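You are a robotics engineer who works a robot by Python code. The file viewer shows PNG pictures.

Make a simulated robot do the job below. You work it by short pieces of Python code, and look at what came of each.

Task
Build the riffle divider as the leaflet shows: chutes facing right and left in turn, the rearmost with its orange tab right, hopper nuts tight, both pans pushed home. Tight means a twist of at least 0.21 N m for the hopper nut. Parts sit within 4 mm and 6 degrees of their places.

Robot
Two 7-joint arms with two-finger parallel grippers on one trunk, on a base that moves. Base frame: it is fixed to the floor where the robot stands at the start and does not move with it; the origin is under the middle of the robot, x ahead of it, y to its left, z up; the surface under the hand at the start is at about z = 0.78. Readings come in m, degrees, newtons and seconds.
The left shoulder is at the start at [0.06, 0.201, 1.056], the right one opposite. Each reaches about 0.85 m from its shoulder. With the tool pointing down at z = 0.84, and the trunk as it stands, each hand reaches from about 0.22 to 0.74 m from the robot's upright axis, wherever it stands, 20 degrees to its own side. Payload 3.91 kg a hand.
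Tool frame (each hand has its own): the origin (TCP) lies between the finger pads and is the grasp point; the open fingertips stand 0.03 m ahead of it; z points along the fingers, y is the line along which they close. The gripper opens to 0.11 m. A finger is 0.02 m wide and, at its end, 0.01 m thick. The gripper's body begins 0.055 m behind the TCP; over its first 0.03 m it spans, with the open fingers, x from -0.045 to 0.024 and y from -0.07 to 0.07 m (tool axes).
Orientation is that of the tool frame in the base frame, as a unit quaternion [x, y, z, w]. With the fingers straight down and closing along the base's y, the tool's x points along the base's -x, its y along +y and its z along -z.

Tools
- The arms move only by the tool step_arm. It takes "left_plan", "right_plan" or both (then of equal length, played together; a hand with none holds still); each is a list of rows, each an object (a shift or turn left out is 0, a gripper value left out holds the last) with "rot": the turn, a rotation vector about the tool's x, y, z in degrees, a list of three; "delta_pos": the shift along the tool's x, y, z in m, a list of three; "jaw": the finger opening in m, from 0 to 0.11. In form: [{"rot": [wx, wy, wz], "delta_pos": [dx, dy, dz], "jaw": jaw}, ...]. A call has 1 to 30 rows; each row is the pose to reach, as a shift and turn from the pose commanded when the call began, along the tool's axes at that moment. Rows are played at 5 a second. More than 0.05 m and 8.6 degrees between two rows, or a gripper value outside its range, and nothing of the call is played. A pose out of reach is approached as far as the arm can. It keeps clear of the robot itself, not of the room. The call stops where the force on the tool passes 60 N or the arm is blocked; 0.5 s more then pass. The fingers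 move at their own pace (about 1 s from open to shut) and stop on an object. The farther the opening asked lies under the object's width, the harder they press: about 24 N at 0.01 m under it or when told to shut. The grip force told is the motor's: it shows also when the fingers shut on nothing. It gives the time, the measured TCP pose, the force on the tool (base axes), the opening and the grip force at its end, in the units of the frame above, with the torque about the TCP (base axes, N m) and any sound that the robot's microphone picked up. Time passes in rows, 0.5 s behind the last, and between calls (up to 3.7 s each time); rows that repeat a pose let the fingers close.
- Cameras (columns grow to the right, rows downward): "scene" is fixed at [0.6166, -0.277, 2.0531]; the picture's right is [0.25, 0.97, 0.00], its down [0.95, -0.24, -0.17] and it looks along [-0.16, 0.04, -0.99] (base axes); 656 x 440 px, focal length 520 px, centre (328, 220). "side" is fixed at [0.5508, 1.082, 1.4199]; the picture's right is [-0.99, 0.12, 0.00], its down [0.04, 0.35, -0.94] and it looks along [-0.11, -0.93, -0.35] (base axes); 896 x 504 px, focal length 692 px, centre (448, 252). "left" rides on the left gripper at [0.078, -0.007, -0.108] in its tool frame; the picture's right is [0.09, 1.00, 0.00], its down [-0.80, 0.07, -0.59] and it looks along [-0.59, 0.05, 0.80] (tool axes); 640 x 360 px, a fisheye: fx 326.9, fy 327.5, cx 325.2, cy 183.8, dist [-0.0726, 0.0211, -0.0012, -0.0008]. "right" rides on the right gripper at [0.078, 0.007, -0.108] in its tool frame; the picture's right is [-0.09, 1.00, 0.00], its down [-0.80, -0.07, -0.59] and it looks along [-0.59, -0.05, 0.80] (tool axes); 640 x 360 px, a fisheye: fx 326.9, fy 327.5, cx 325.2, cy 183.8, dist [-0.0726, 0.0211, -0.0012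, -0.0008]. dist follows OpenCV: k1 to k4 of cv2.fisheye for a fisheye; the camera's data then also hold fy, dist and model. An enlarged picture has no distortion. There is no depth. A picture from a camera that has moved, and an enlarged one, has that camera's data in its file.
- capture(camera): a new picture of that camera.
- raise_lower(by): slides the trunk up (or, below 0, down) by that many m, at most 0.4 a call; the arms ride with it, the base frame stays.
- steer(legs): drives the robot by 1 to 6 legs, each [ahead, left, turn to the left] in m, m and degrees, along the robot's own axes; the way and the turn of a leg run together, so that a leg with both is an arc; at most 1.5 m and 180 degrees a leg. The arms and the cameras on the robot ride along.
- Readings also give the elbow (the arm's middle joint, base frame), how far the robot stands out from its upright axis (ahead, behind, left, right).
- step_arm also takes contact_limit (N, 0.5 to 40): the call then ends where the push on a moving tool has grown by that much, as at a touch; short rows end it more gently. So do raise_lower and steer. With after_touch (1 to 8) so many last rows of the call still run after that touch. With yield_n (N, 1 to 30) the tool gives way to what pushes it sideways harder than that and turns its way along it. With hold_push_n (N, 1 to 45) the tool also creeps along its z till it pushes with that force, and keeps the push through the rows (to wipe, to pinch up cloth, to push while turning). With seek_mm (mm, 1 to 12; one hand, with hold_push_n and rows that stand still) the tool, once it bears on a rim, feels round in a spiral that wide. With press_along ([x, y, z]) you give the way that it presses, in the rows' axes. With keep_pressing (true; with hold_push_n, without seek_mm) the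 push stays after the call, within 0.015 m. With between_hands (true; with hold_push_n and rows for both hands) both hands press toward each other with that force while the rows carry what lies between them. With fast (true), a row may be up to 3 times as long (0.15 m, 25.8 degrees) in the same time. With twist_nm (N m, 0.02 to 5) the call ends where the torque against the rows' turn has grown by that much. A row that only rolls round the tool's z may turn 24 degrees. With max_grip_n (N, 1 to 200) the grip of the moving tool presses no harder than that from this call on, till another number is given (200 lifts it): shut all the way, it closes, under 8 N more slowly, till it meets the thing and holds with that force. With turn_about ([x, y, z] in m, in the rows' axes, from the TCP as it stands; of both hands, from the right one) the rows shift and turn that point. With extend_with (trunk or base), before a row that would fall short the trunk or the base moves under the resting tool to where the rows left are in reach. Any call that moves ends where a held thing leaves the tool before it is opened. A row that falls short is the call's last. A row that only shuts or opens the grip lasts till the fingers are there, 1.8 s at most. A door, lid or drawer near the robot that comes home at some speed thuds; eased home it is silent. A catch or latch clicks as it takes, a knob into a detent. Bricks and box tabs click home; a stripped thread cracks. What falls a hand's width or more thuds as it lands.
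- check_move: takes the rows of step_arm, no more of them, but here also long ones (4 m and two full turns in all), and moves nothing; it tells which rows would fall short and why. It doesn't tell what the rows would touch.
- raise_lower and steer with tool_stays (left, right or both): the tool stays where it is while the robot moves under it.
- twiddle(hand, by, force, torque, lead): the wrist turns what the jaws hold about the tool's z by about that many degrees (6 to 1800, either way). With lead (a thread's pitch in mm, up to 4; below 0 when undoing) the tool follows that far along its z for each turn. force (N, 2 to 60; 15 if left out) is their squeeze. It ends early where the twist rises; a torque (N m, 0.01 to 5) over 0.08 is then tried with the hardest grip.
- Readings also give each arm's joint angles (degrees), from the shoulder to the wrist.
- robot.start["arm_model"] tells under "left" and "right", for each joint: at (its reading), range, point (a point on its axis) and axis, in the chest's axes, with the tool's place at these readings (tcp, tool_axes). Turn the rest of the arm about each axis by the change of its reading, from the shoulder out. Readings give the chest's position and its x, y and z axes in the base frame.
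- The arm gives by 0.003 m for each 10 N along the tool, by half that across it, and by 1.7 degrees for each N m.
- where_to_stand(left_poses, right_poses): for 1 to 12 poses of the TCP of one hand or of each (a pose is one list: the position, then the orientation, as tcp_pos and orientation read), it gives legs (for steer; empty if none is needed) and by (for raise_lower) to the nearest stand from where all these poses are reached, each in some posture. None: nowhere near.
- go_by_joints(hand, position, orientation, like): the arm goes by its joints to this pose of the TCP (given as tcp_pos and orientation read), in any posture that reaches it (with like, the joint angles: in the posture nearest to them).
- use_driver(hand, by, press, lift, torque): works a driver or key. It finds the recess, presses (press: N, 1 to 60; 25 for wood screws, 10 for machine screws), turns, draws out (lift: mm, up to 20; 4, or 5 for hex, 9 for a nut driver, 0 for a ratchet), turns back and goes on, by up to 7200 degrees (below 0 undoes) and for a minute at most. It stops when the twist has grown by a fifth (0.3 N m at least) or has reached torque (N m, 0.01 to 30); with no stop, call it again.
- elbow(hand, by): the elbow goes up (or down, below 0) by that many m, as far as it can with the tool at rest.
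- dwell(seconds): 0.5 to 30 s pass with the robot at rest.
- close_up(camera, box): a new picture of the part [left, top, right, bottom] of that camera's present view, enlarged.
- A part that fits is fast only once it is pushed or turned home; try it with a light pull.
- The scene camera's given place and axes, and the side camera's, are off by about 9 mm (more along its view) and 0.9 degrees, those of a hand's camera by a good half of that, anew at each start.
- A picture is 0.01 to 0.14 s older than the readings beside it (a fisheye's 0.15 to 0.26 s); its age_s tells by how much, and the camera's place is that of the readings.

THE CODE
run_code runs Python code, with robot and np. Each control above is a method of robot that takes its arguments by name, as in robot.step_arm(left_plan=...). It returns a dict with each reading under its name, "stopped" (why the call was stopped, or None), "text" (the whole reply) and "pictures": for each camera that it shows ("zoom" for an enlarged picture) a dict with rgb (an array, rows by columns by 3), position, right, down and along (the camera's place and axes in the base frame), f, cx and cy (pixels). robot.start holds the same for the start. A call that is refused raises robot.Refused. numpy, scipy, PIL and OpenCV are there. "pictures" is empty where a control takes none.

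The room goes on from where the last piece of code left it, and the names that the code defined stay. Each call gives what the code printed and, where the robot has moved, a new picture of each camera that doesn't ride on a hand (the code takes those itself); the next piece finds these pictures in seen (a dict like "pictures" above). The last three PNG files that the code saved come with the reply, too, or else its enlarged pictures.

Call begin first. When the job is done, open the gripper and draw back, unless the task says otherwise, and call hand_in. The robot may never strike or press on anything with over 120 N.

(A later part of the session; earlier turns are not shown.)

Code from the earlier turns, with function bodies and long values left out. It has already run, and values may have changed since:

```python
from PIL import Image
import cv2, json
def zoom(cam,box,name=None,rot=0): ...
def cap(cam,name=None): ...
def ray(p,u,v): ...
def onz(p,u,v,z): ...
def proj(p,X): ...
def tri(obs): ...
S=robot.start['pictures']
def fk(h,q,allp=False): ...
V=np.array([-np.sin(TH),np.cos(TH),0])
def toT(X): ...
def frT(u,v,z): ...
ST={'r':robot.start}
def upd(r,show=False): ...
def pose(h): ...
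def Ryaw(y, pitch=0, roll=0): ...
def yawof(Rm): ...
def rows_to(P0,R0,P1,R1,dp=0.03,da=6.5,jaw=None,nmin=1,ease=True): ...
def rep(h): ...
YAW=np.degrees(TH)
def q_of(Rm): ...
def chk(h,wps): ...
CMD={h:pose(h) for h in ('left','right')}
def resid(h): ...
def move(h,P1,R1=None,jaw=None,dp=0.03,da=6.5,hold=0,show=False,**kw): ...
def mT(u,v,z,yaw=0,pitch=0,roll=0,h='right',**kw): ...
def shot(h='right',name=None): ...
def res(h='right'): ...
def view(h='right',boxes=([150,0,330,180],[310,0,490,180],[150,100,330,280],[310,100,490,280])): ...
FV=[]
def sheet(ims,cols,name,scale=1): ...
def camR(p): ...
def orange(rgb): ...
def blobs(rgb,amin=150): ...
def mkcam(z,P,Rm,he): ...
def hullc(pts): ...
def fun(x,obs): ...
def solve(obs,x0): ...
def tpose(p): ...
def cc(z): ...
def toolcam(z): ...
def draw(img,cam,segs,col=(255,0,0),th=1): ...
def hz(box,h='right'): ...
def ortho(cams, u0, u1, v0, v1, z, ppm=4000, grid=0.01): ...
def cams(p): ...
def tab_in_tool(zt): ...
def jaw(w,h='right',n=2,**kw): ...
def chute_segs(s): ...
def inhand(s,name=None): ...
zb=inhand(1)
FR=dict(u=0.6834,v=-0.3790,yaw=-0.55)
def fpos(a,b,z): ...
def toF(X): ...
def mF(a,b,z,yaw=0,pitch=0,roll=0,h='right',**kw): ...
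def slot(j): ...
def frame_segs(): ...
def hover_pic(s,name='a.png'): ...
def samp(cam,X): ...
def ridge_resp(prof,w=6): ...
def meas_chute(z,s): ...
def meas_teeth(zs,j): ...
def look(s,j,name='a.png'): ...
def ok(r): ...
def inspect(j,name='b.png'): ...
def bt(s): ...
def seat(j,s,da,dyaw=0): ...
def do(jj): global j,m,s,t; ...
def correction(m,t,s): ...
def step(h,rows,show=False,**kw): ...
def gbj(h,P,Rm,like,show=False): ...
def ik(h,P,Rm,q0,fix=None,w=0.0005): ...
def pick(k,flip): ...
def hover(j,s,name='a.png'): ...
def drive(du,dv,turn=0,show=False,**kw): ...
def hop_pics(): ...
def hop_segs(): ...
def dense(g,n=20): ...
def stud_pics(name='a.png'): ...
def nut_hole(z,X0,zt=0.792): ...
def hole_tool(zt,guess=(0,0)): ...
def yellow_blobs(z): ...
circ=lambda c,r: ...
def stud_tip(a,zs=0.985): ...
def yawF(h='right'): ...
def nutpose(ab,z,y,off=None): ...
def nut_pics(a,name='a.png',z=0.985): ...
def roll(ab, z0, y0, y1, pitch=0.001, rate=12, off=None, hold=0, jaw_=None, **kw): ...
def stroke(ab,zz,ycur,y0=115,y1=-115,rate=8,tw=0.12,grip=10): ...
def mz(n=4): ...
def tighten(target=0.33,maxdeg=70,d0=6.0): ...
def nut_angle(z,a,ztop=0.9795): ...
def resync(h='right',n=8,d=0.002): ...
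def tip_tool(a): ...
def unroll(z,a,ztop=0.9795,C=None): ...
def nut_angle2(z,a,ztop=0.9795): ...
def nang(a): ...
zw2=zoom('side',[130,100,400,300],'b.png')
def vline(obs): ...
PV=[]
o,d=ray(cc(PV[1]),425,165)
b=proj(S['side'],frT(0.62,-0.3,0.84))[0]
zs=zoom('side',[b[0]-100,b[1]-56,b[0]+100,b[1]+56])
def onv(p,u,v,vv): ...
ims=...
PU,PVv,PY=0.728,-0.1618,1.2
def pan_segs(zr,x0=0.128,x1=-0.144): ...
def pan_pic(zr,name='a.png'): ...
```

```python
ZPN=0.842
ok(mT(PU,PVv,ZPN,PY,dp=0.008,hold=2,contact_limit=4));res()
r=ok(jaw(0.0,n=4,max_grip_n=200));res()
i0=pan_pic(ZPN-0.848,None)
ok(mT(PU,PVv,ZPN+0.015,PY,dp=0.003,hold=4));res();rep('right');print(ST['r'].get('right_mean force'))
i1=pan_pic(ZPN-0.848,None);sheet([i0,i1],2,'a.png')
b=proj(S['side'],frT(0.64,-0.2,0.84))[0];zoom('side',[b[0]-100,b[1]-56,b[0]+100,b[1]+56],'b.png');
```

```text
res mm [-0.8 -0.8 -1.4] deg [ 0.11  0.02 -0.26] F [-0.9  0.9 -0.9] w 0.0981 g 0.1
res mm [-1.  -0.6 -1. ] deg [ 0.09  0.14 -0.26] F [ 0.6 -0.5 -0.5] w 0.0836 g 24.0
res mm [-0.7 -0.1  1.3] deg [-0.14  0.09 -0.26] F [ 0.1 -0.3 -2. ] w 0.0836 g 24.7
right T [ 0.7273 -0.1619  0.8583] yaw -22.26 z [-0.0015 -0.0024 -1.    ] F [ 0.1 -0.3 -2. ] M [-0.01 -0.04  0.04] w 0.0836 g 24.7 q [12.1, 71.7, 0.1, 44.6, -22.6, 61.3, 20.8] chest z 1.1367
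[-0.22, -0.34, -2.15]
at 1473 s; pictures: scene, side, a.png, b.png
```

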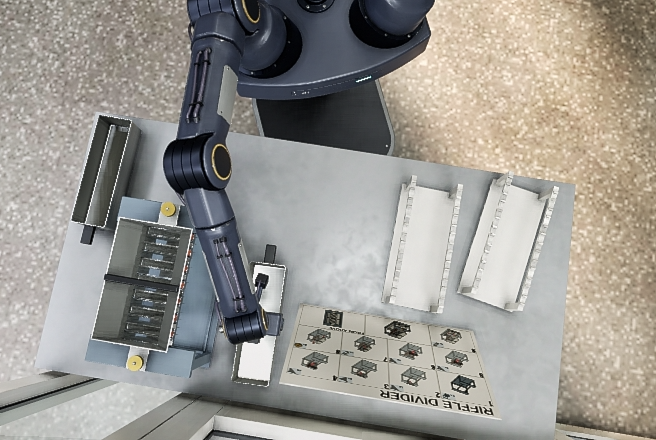

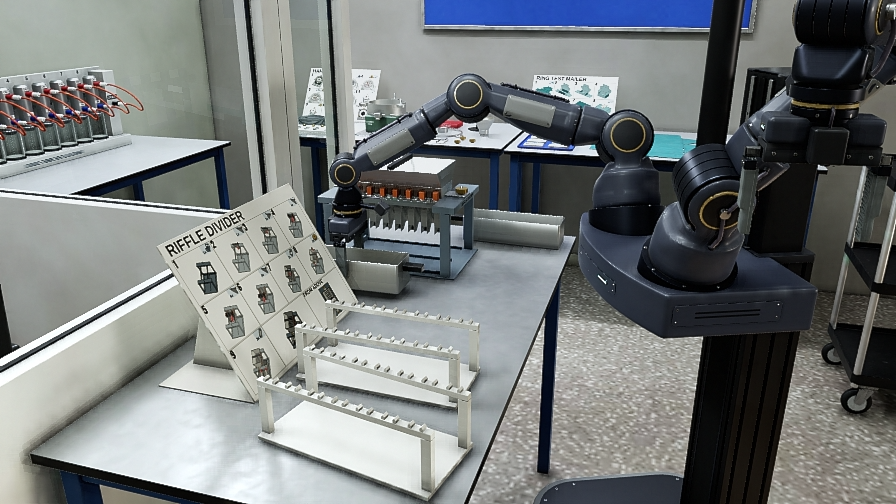

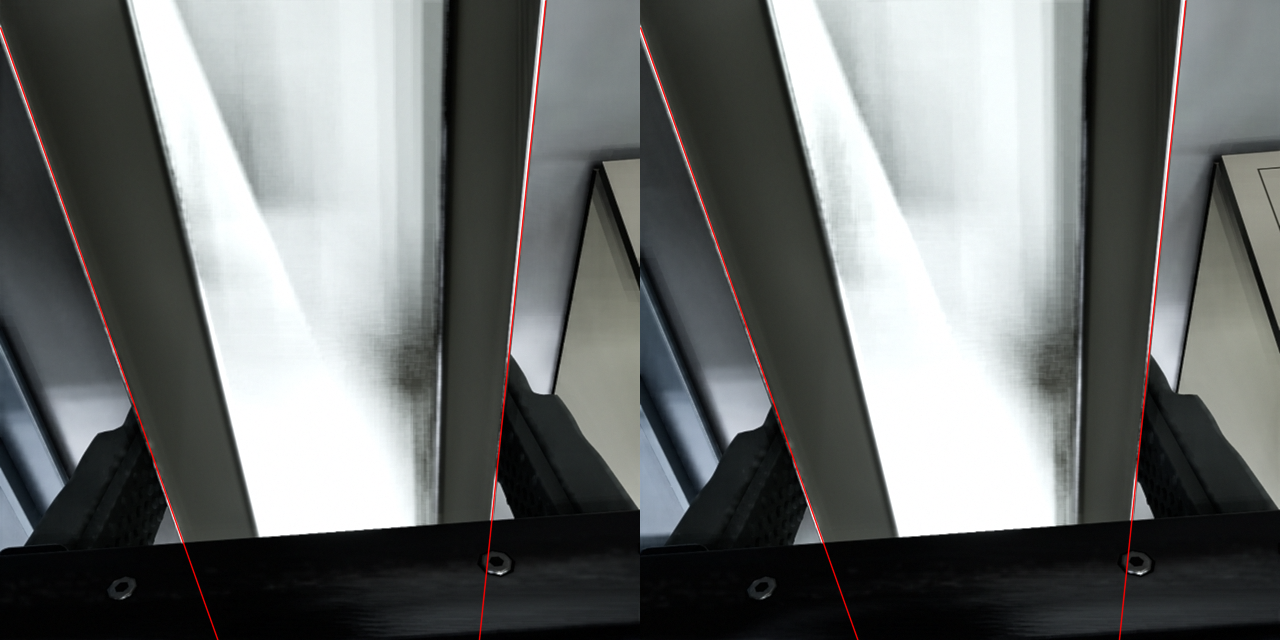

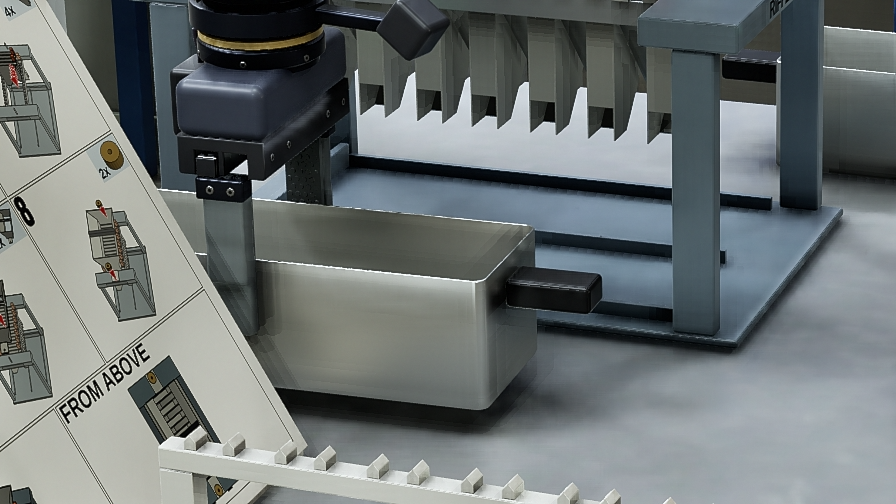

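```python
ok(mT(0.52,-0.165,ZPN+0.02,PY,dp=0.015));rep('right')
ok(drive(-0.14,0.0));resync(n=8);rep('right')
ok(mT(0.345,-0.17,ZPN+0.02,FR['yaw'],dp=0.015))
LB=0.0462
ok(mF(-0.338,LB,ZPN+0.02,0,dp=0.015));ok(mF(-0.338,LB,ZPN+0.0085,0,dp=0.005,hold=4,contact_limit=3));res();rep('right')
def lane_pics(name='b.png'):
    b=proj(S['side'],frT(0.50,-0.35,0.83))[0];a=zoom('side',[b[0]-100,b[1]-56,b[0]+100,b[1]+56])
    b=proj(S['scene'],frT(0.47,-0.38,0.83))[0];c=zoom('scene',[b[0]-120,b[1]-80,b[0]+120,b[1]+80])
    sheet([a['rgb'],c['rgb']],1,name)
pan_pic(ZPN-0.848);lane_pics()
```

```text
right T [ 0.5187 -0.1642  0.8622] yaw -22.26 z [-0.0015 -0.0024 -1.    ] F [-0.1  0.3 -1.7] M [-0.03 -0.01  0.  ] w 0.0836 g 23.9 q [-0.2, 49.5, -9.7, 103.6, -27.7, 28.0, 40.9] chest z 1.1367
base [-0.1291 -0.1355] -0.0
resync [ 1.21 -0.27 -0.85 -0.   -0.   -0.1 ] [0.63 0.64 0.74 0.   0.   0.04]
right T [ 0.3793 -0.1662  0.8626] yaw -22.26 z [-0.0015 -0.0024 -1.    ] F [-0.1  0.8 -2. ] M [-0.01 -0.01 -0.02] w 0.0836 g 24.4 q [-0.2, 49.4, -9.8, 103.7, -27.6, 27.9, 40.8] chest z 1.1378
res mm [ 2.3  1.1 -0.2] deg [-0.13  0.09 -0.04] F [-0.6 -0.1 -1.7] w 0.0836 g 24.2
right T [ 0.3482 -0.3285  0.8503] yaw -23.79 z [-0.0016 -0.0024 -1.    ] F [-0.6 -0.1 -1.7] M [ 0.01 -0.01 -0.02] w 0.0836 g 24.2 q [21.4, 40.2, -12.1, 114.5, -31.9, 18.4, 23.7] chest z 1.1363
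at 1490 s; pictures: scene, side, a.png, b.png
```

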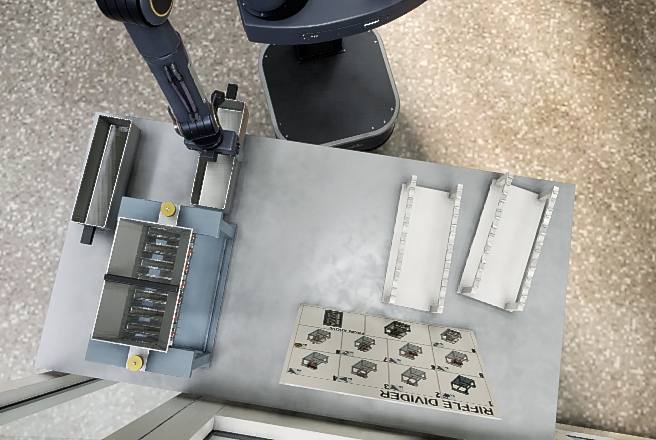

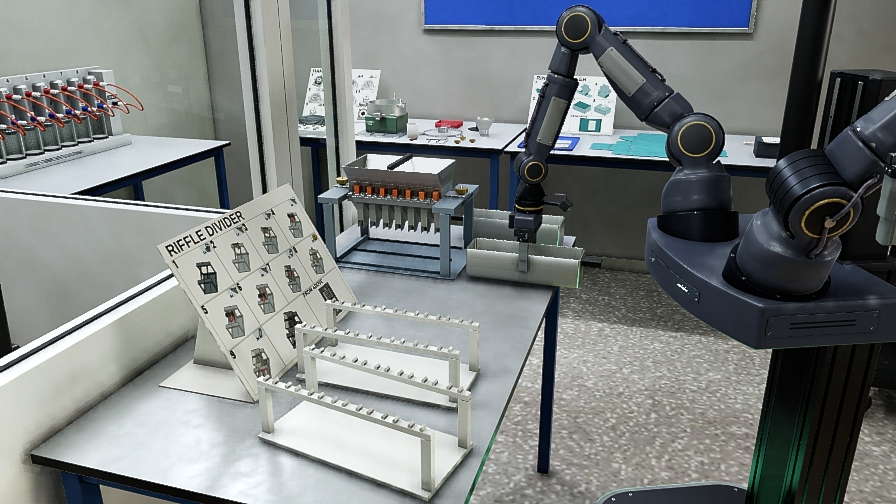

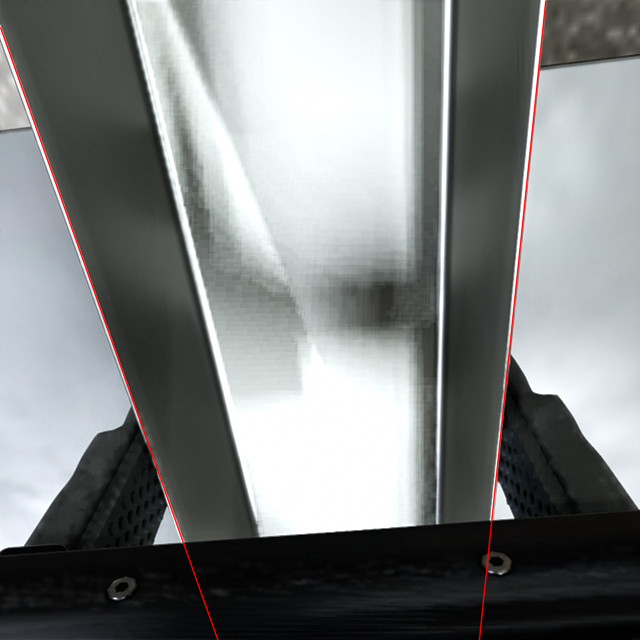

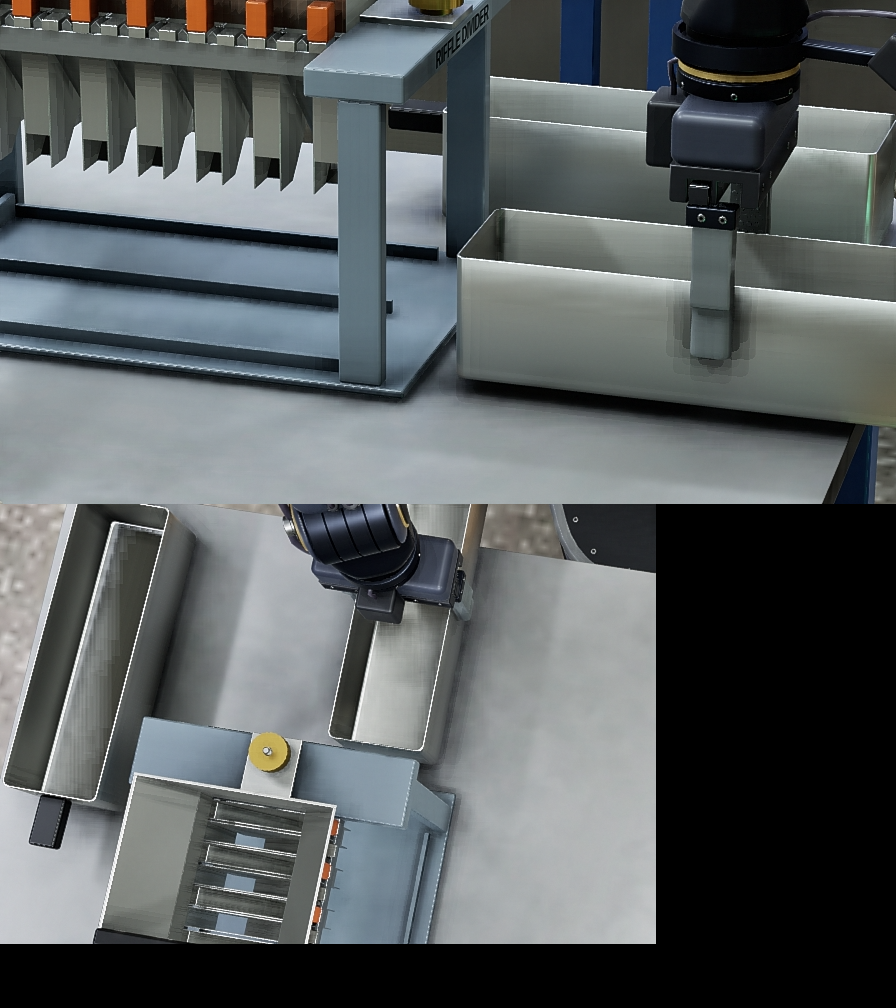

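```python
ok(mF(-0.295,LB-0.0003,ZPN+0.0085,0,dp=0.005,contact_limit=2.5));res()
ok(mF(-0.285,LB-0.0003,ZPN+0.007,0,dp=0.003,hold=3,contact_limit=2.5));res()
r=mF(-0.236,LB-0.0003,ZPN+0.007,0,dp=0.004,hold=4,contact_limit=2.5);res();rep('right')
lane_pics()
```

```text
res mm [-0.3  1.8 -0.9] deg [-0.13  0.09 -0.04] F [ 0.4  0.5 -1.8] w 0.0836 g 24.4
res mm [-0.3  1.  -0.2] deg [-0.11 -0.02 -0.04] F [ 0.4 -1.2 -1.6] w 0.0836 g 24.1
STOPPED: stopped in row 8 (right hand): the force on the tool changed by as much as was asked; the commanded pose now lies on the row's line, as far along as the tool got
res mm [0. 0. 0.] deg [0. 0. 0.] F [ 0.2 -1.  -2.9] w 0.0836 g 23.7
right T [ 0.4209 -0.33    0.8493] yaw -23.79 z [-0.0016 -0.0024 -1.    ] F [ 0.2 -1.  -2.9] M [-0.02  0.03  0.01] w 0.0836 g 23.7 q [25.6, 45.0, -5.7, 98.5, -28.1, 29.7, 18.4] chest z 1.1361
at 1497 s; pictures: scene, side, b.png
```

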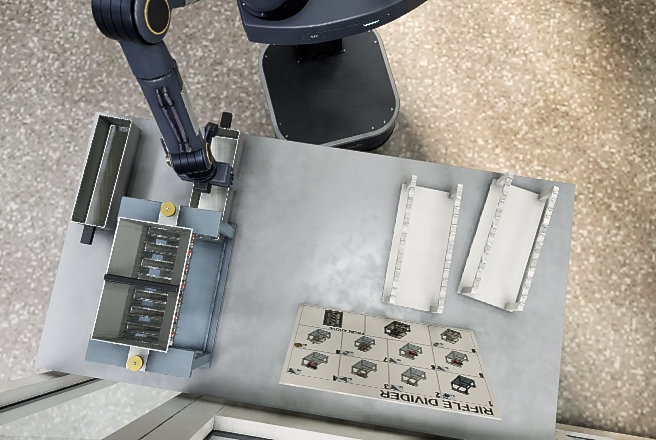

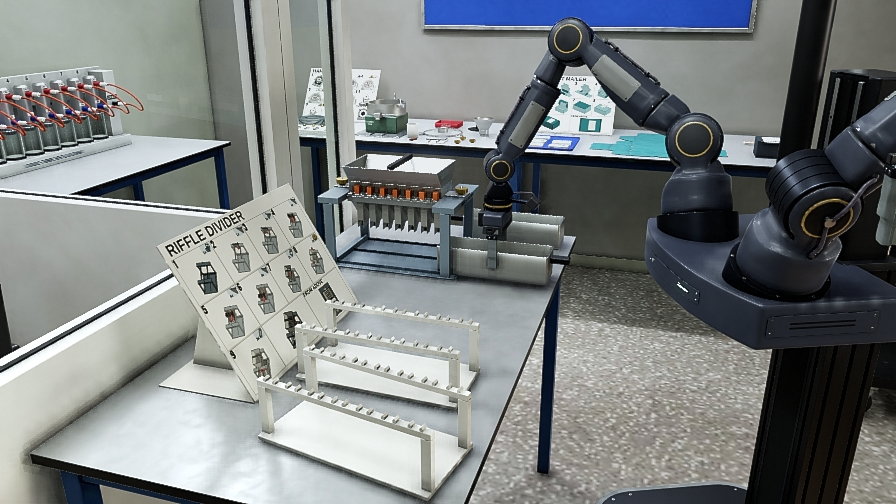

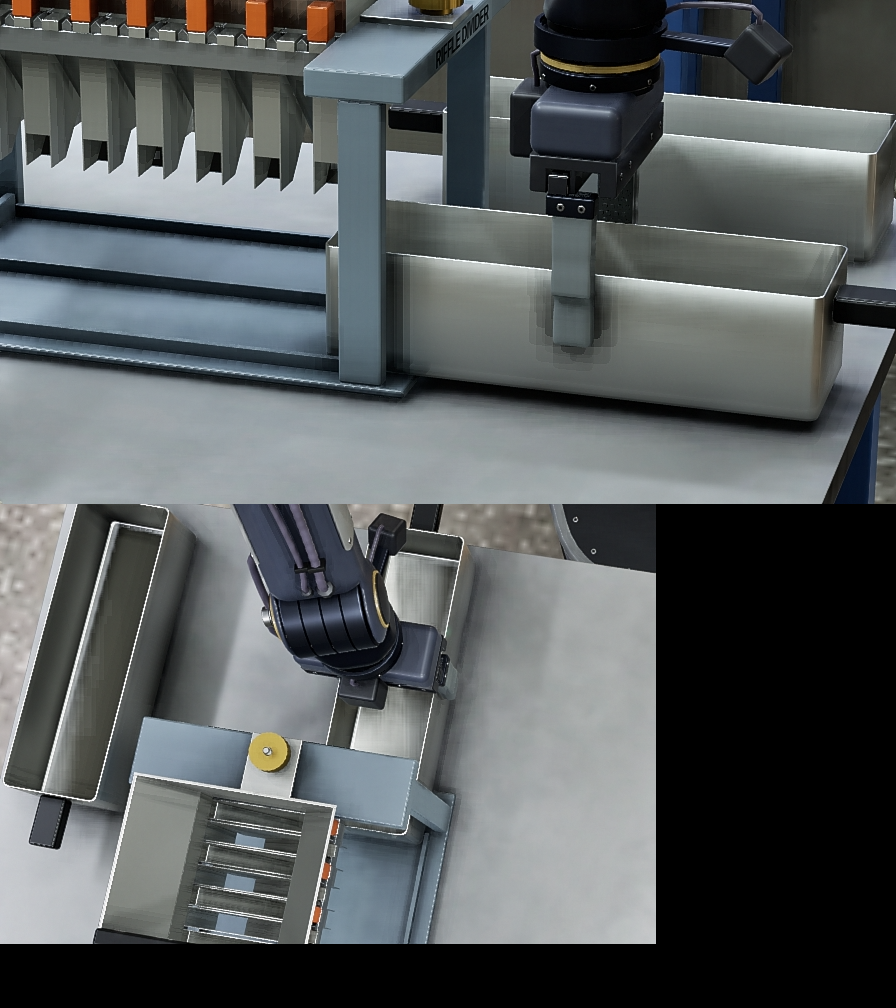

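```python
c=toolcam(zb)
for u,v in [(80,277),(140,274),(347,313)]:
    o,d=ray(c,u,v);X=o+d*(0.0084-o[0])/d[0];print('chute point y, depth under rim',X[1].round(4),(X[2]-0.0327).round(4),'z in frame',(0.9623-(X[2]-0.0327)).round(4))
r=upd(robot.dwell(seconds=2));print(toT(r['right_mean force']),r['right_torque'])
b=proj(S['side'],fpos(-0.11,0.03,0.85))[0];z=zoom('side',[b[0]-75,b[1]-42,b[0]+75,b[1]+42]);Image.fromarray(cv2.resize(z['rgb'][80:440,250:700],None,fx=2.5,fy=2.5,interpolation=cv2.INTER_CUBIC)).save('a.png')
Image.fromarray(zb['rgb']).save('b.png')
```

```text
chute point y, depth under rim 0.007 0.092 z in frame 0.8703
chute point y, depth under rim 0.0354 0.0875 z in frame 0.8748
chute point y, depth under rim 0.0998 0.0186 z in frame 0.9437
[ 0.2022 -0.1418 -2.33  ] [0.0, 0.02, -0.02]
at 1499 s; pictures: scene, side, a.png, b.png
```

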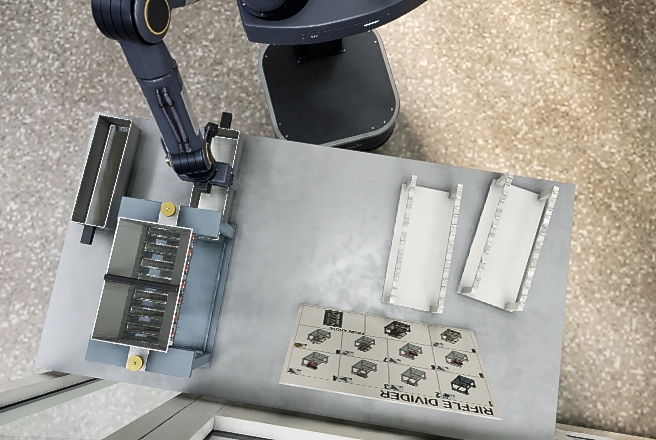

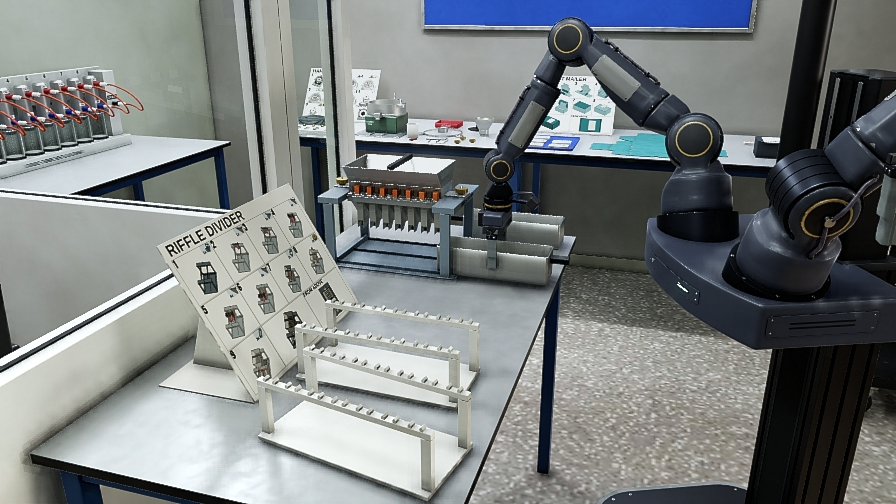

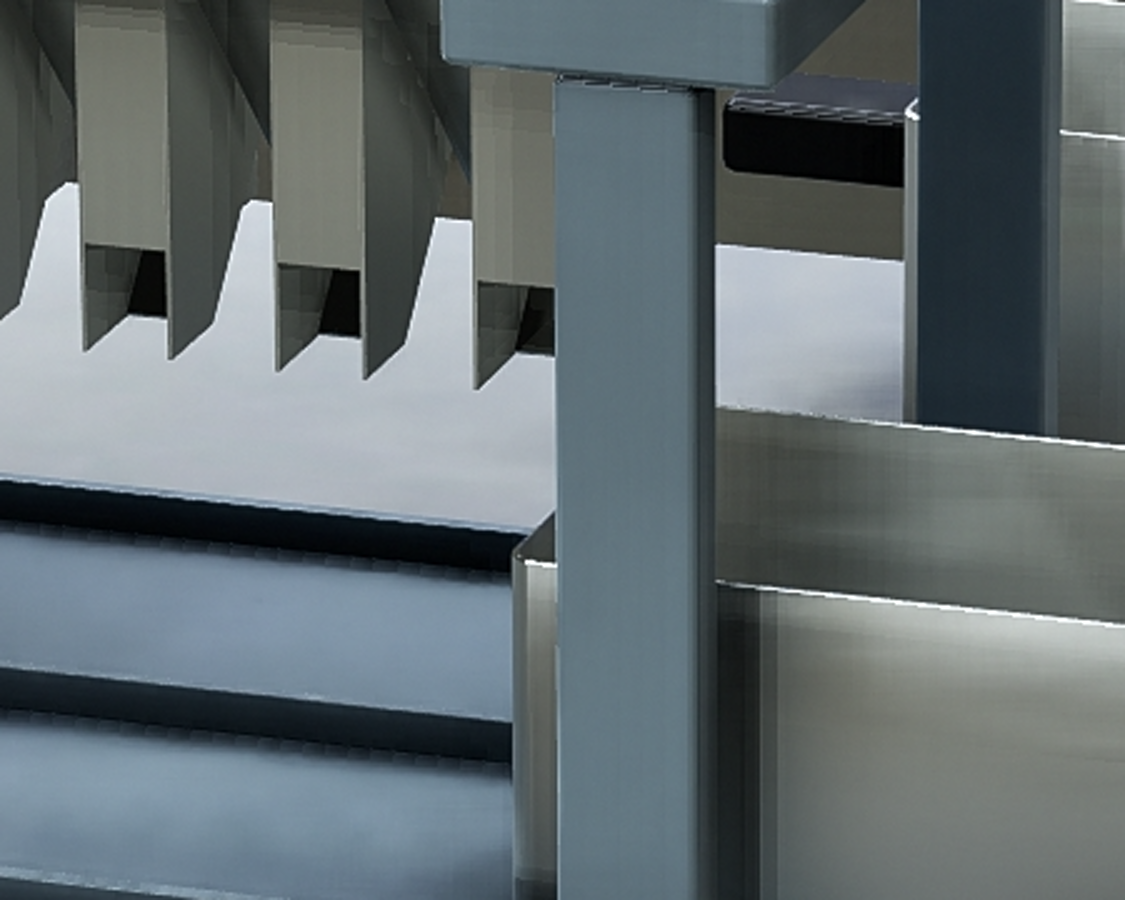

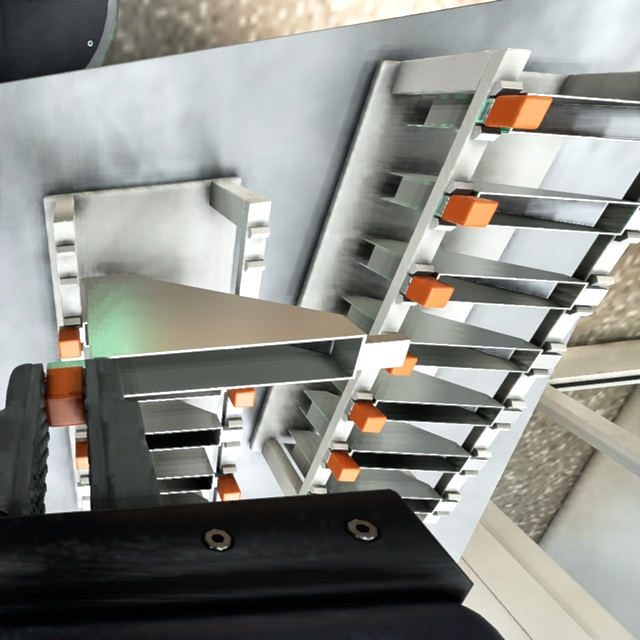

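```python
ok(mF(-0.236,LB-0.0003,ZPN+0.007,0,dp=0.004,hold=4,contact_limit=3.5));res();print(toT(ST['r']['right_mean force']))
for dz in (0.006,0.005,0.004,0.003,0.002):
    r=ok(mF(-0.236,LB-0.0003,ZPN+dz,0,hold=4));F=toT(r['right_mean force']);print(dz,F.round(1),toT(r['right_torque']).round(2))
    if F[2]>-0.8: break
jaw(0.098,n=4);res()
ok(mF(-0.24,LB,0.90,0,dp=0.008,contact_limit=4));ok(mF(-0.30,LB,0.93,0,dp=0.015))
lane_pics()
```

```text
res mm [-0.8  1.1 -0.1] deg [ 0.43 -0.38 -0.15] F [-0.7  0.4 -1.5] w 0.0836 g 23.8
[-0.0197  0.1221 -1.58  ]
0.006 [ 0.  -0.4 -1.6] [-0.08 -0.04  0.01]
0.005 [-0.5 -0.1  0.6] [-0.16 -0.21 -0.01]
res mm [-0.6 -0.1 -0.7] deg [ 0.02 -0.11 -0.02] F [-1.  -0.7 -0.2] w 0.098 g 0.0
at 1510 s; pictures: scene, side, b.png
```

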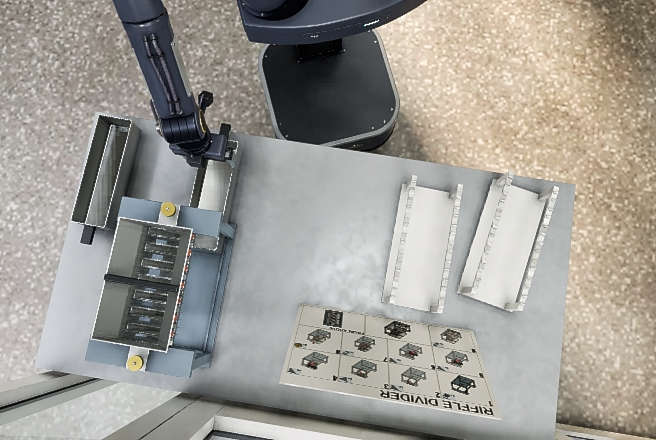

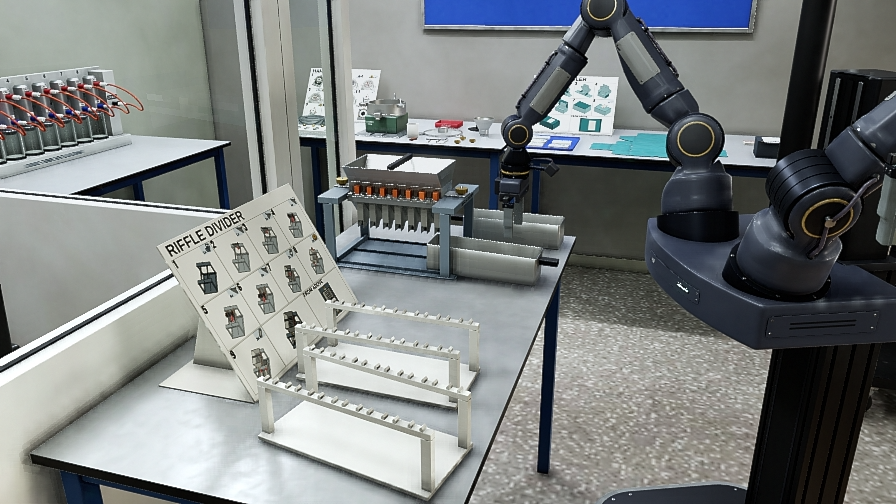

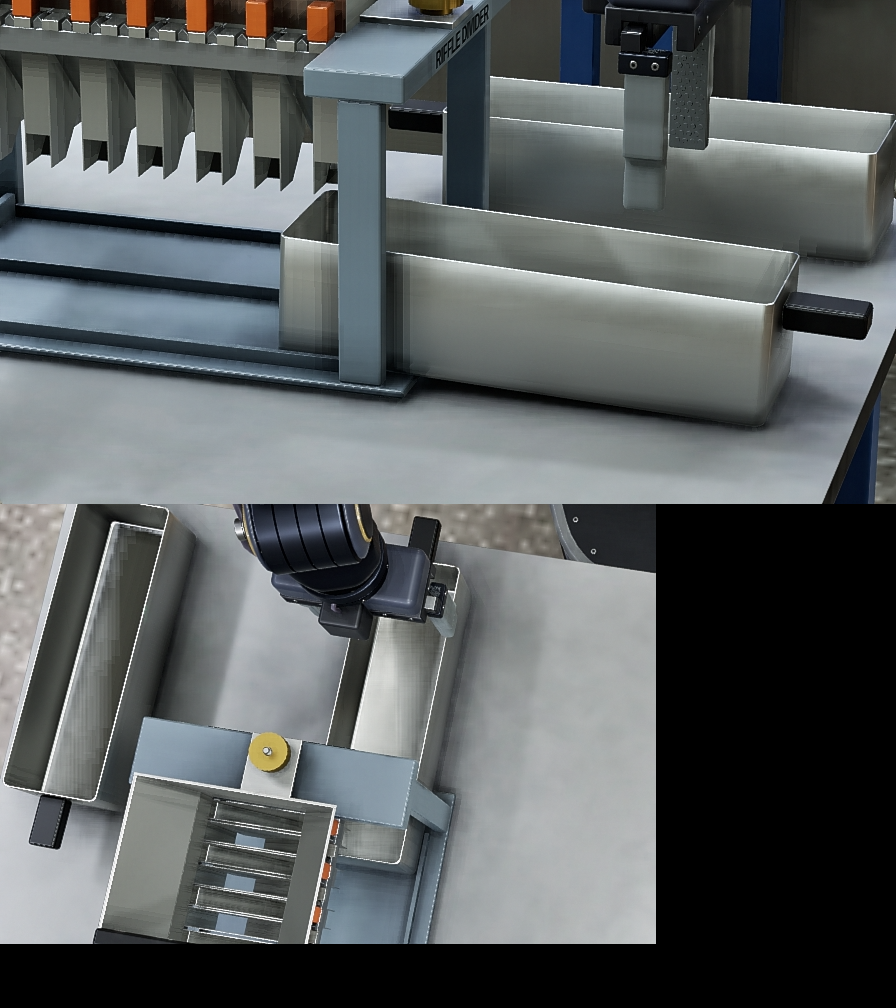

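```python
for px in [(857,413),(830,365),(783,340),(543,472)]: X=onz(S['side'],*px,0);print(px,X,toT(X))
print(ST['r']['robot x, y, heading'])
def pushpose(a,b,ph,ztip=0.824):
    # a: place of the fingers' front face; ph: forward lean
    Rm=Ryaw(YAW+FR['yaw'],-ph);tip=fpos(a,b,ztip)
    return tip-Rm@np.array([-0.01,0,0.03]),Rm
print(toT(pushpose(-0.18,LB,27)[1][:,2]))
import copy
for du,dz in [(0,0),(0,-0.15),(-0.08,-0.15)]:
    keep=ST['r'];rr=dict(keep);rr['chest position']=list(np.array(keep['chest position'])+frT(du,0,dz));ST['r']=rr
    q=np.array(keep['right_joint angles']);out=[]
    for a,ph in [(-0.425,0),(-0.35,5),(-0.28,15),(-0.18,27)]:
        q,e,el=ik('right',*pushpose(a,LB,ph),q,w=0.003);out.append((q.round(0).tolist(),round(e,4)))
    ST['r']=keep;print(du,dz);[print('  ',o) for o in out]
```

```text
(857, 413) [-1.1701 -0.8758  0.    ] [-0.7304 -1.2659  0.    ]
(830, 365) [-1.2913 -1.2102  0.    ] [-0.7101 -1.6211  0.    ]
(783, 340) [-1.2244 -1.438  -0.    ] [-0.5589 -1.8041 -0.    ]
(543, 472) [ 0.0394 -0.6855  0.    ] [ 0.3063 -0.6145  0.    ]
[-0.1719, -0.0737, -0.0]
[ 0.454  -0.0044 -0.891 ]
0 0
   ([10.0, 39.0, -27.0, 133.0, -26.0, 1.0, 20.0], np.float64(0.0))
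   ([13.0, 40.0, -23.0, 123.0, -26.0, 5.0, 19.0], np.float64(0.0))
   ([11.0, 43.0, -25.0, 117.0, -25.0, -2.0, 20.0], np.float64(0.0))
   ([12.0, 50.0, -26.0, 104.0, -23.0, -8.0, 20.0], np.float64(0.0))
0 -0.15
   ([20.0, 3.0, -3.0, 134.0, -30.0, 39.0, 23.0], np.float64(0.0))
   ([20.0, 10.0, -3.0, 123.0, -30.0, 37.0, 22.0], np.float64(0.0))
   ([19.0, 15.0, -6.0, 118.0, -36.0, 27.0, 27.0], np.float64(0.0))
   ([16.0, 25.0, -11.0, 107.0, -41.0, 16.0, 31.0], np.float64(0.0))
-0.08 -0.15
   ([20.0, 13.0, -4.0, 118.0, -26.0, 43.0, 19.0], np.float64(0.0))
   ([21.0, 20.0, -3.0, 107.0, -26.0, 42.0, 17.0], np.float64(0.0))
   ([20.0, 25.0, -4.0, 101.0, -29.0, 34.0, 19.0], np.float64(0.0))
   ([20.0, 34.0, -6.0, 88.0, -31.0, 25.0, 20.0], np.float64(0.0))
at 1510 s; pictures: none, as the robot has not moved
```

```python
ok(mF(-0.30,LB,1.12,0,jaw=0.0));ok(drive(-0.08,0))
r=ok(upd(robot.raise_lower(by=-0.15)));
for h in CMD: CMD[h]=pose(h)
rep('right');rep('left')
P,Rm=pushpose(-0.425,LB,0,0.91);q,e,el=ik('right',P,Rm,[25,10,10,118,-26,43,19],fix=(2,10));print(q)
ok(move('right',P+[0,0,0.03],Rm));ok(gbj('right',P+[0,0,0.03],Rm,q));ok(move('right',P,Rm,hold=3));res()
v=view(boxes=([200,0,440,240],));Image.fromarray(ortho(cams(v),0.25,0.37,-0.39,-0.27,0.84,5000,0.01)).save('a.png');rep('right')
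```

```text
base [-0.2086 -0.133 ] 0.3
right T [ 0.3038 -0.3303  0.9704] yaw -23.54 z [ 0.0035  0.0028 -1.    ] F [-0.2  0.5 -0.4] M [-0.01  0.02  0.01] w 0.0001 g 16.7 q [17.0, 8.7, -0.6, 99.0, -20.4, 67.2, 13.2] chest z 0.9869
left T [-0.3038  0.3893  1.0502] yaw 69.80 z [-0.0051  0.0032 -1.    ] F [ 0.4 -0.5 -0.2] M [0.03 0.   0.  ] w 0.1099 g 0.1 q [-8.3, -33.0, -43.8, 99.4, -39.2, 92.2, 30.9] chest z 0.9869
[ 28.1046   3.4917   9.9999 112.2359 -22.7613  59.9614  16.4867]
res mm [-0.8 -0.2 -0. ] deg [ 0.16 -0.2  -0.02] F [-1.  -0.3  0. ] w 0.0001 g 17.1
right T [ 0.2481 -0.3289  0.94  ] yaw -23.77 z [ 0.0035  0.0027 -1.    ] F [-1.  -0.3  0. ] M [0.03 0.   0.01] w 0.0001 g 17.1 q [17.1, 2.7, -1.3, 112.9, -21.9, 59.5, 15.7] chest z 0.9868
at 1519 s; pictures: scene, side, a.png
```

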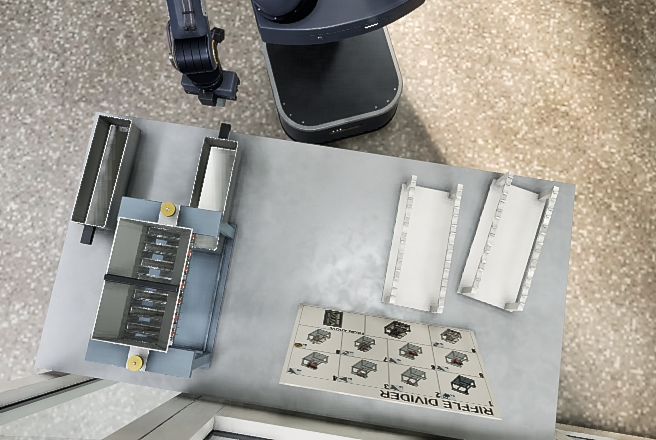

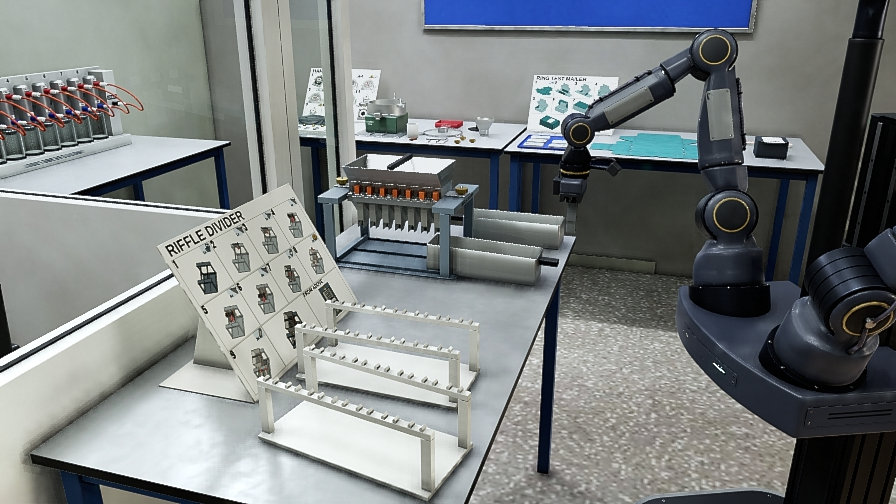

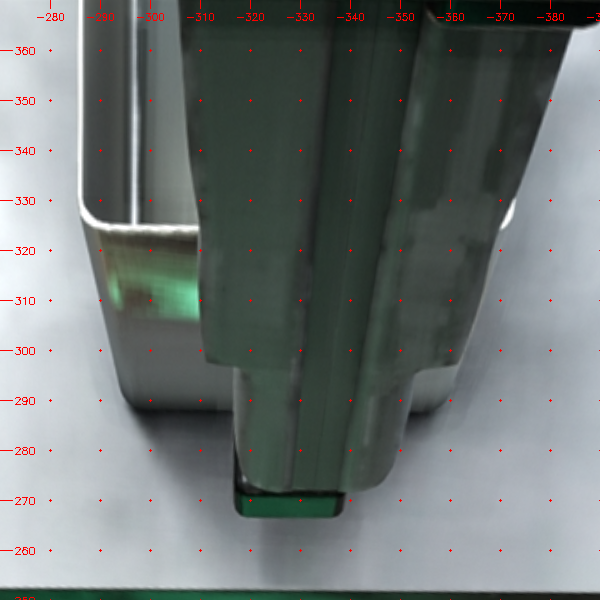

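```python
ok(move('right',*pushpose(-0.422,LB,10,0.833),jaw=0.003,dp=0.012,hold=2,contact_limit=4));res()
for a,ph in [(-0.39,12),(-0.33,17),(-0.27,22),(-0.21,27)]:
    r=move('right',*pushpose(a,LB,ph,0.8335),dp=0.005,contact_limit=6);print(a,end=' ');res()
    if r['stopped']: break
rep('right');lane_pics();Image.fromarray(hz([200,20,440,260])['rgb']).save('a.png')
```

```text
res mm [-0.6 -0.7  0.4] deg [0.07 0.06 0.37] F [-0.3  0.4  0.1] w 0.0022 g 0.2
-0.39 res mm [-1.3  0.2 -0.4] deg [-0.34  0.09  0.28] F [ 0.   0.2 -0.7] w 0.0022 g 0.1
-0.33 res mm [ 0.1 -0.1  0.9] deg [0.05 0.34 0.32] F [-0.9  0.7  0.7] w 0.0022 g 0.1
-0.27 res mm [-0.8  0.4  0.9] deg [0.19 0.36 0.04] F [-0.6  1.2  0.8] w 0.0022 g 0.0
-0.21 res mm [0.7 0.1 0.3] deg [0.19 0.21 0.07] F [-0.  -0.7  0.4] w 0.0022 g 0.1
right T [ 0.452  -0.3304  0.856 ] yaw -23.68 z [ 0.4506 -0.0009 -0.8927] F [-0.  -0.7  0.4] M [0.   0.04 0.  ] w 0.0022 g 0.1 q [19.8, 29.1, -5.8, 95.6, -34.3, 22.9, 23.4] chest z 0.9868
at 1535 s; pictures: scene, side, b.png, a.png
```

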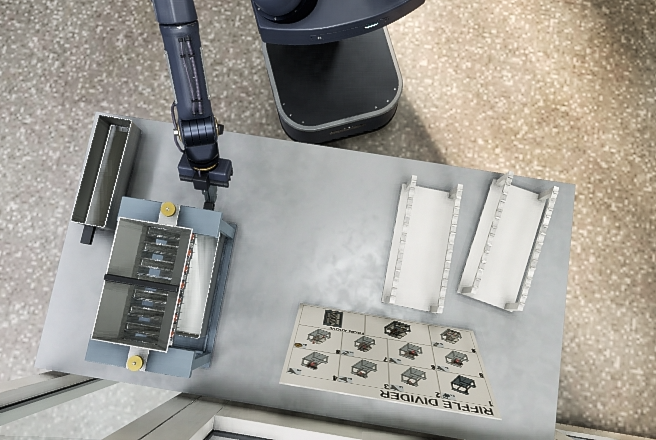

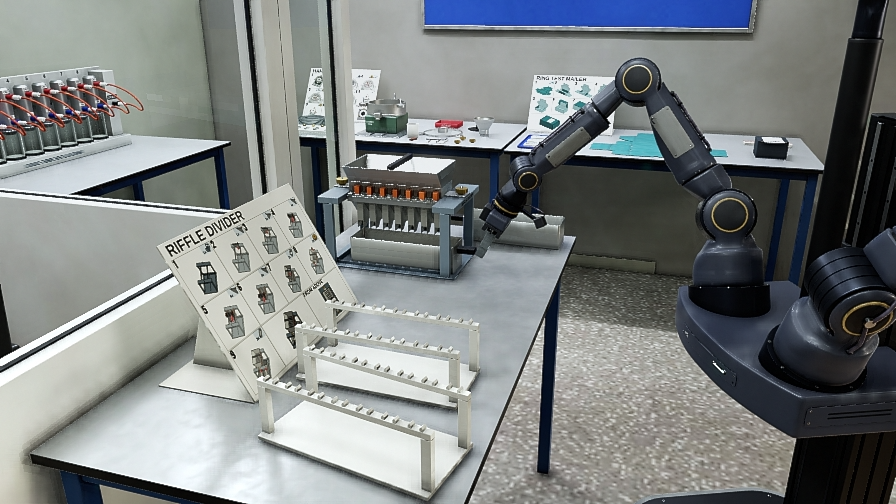

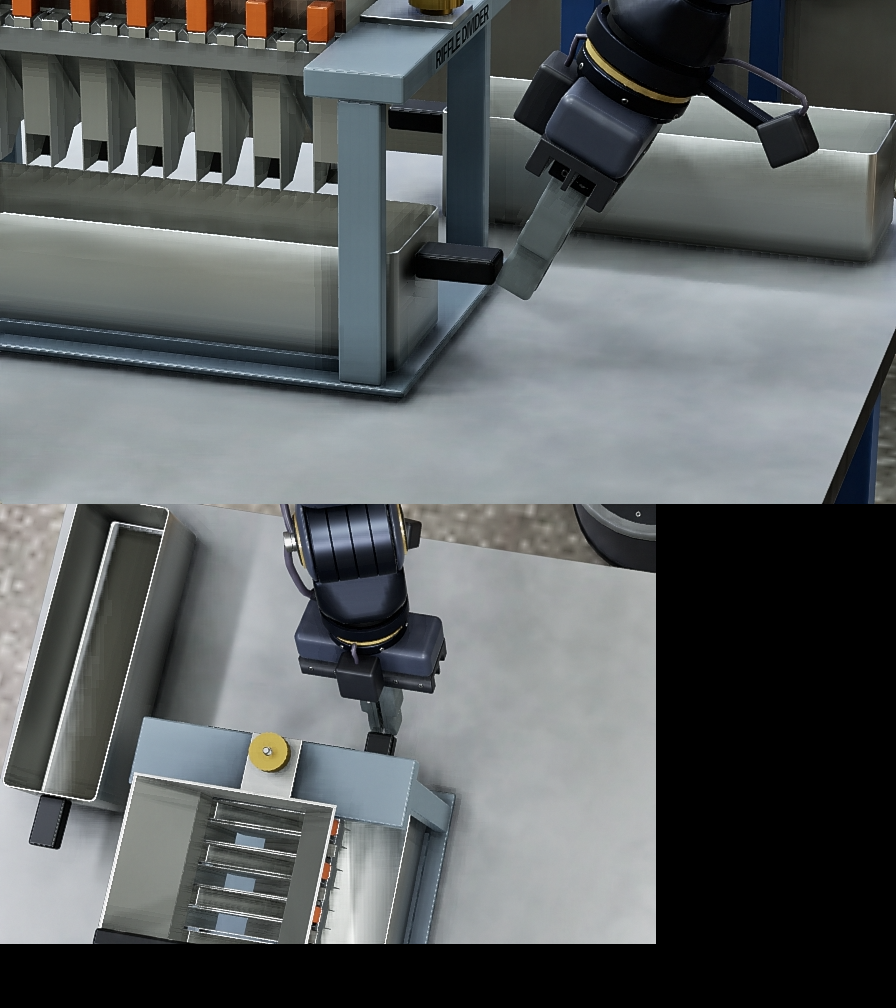

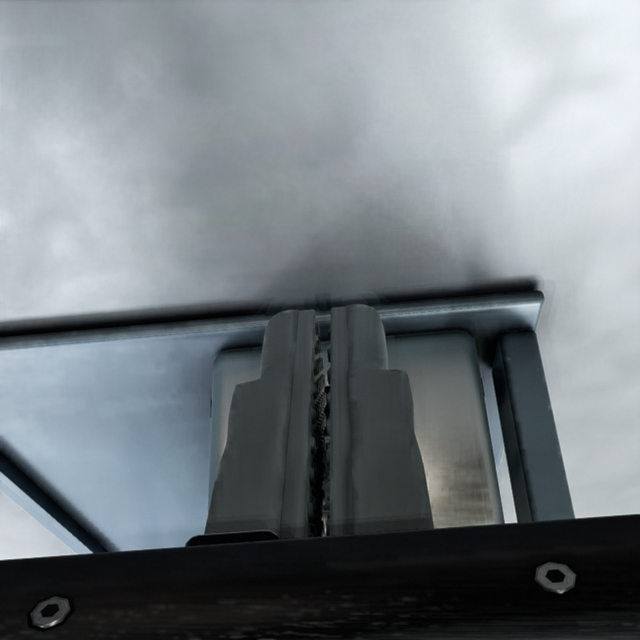

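```python
def push_home(b):
    ok(move('right',*pushpose(-0.212,b,27,0.836),hold=1))
    r=move('right',*pushpose(-0.186,b,27,0.836),dp=0.003,hold=3,contact_limit=5);res()
    a=-0.186
    while a<-0.168:
        a+=0.001;r=ok(move('right',*pushpose(a,b,27,0.836),hold=4));F=toT(r['right_mean force']);print(round(a,4),F.round(1))
        if F[0]<-5: break
    return a
ah=push_home(LB);lane_pics()
ok(move('right',*pushpose(ah-0.04,LB,27,0.838),dp=0.008))
b=proj(S['scene'],fpos(0.12,0.05,0.82))[0];zoom('scene',[b[0]-55,b[1]-37,b[0]+55,b[1]+37],'a.png');
```

```text
res mm [ 0.5  0.5 -0.4] deg [0.05 0.19 0.15] F [-1.3 -1.  -0.3] w 0.0022 g 0.0
-0.185 [-0.3  0.  -0.1]
-0.184 [-0.5  0.1  0.2]
-0.183 [-0.5 -0.3  0.3]
-0.182 [-0.4  0.1  0. ]
-0.181 [-0.7 -0.1  0.3]
-0.18 [-0.6  0.2  0.1]
-0.179 [-0.8 -0.2 -0.2]
-0.178 [-0.5 -0.1 -0.2]
-0.177 [-1.7  0.1 -0.1]
-0.176 [-4.1 -0.2  0.1]
-0.175 [-6.  -0.  -0.4]
at 1552 s; pictures: scene, side, b.png, a.png
```

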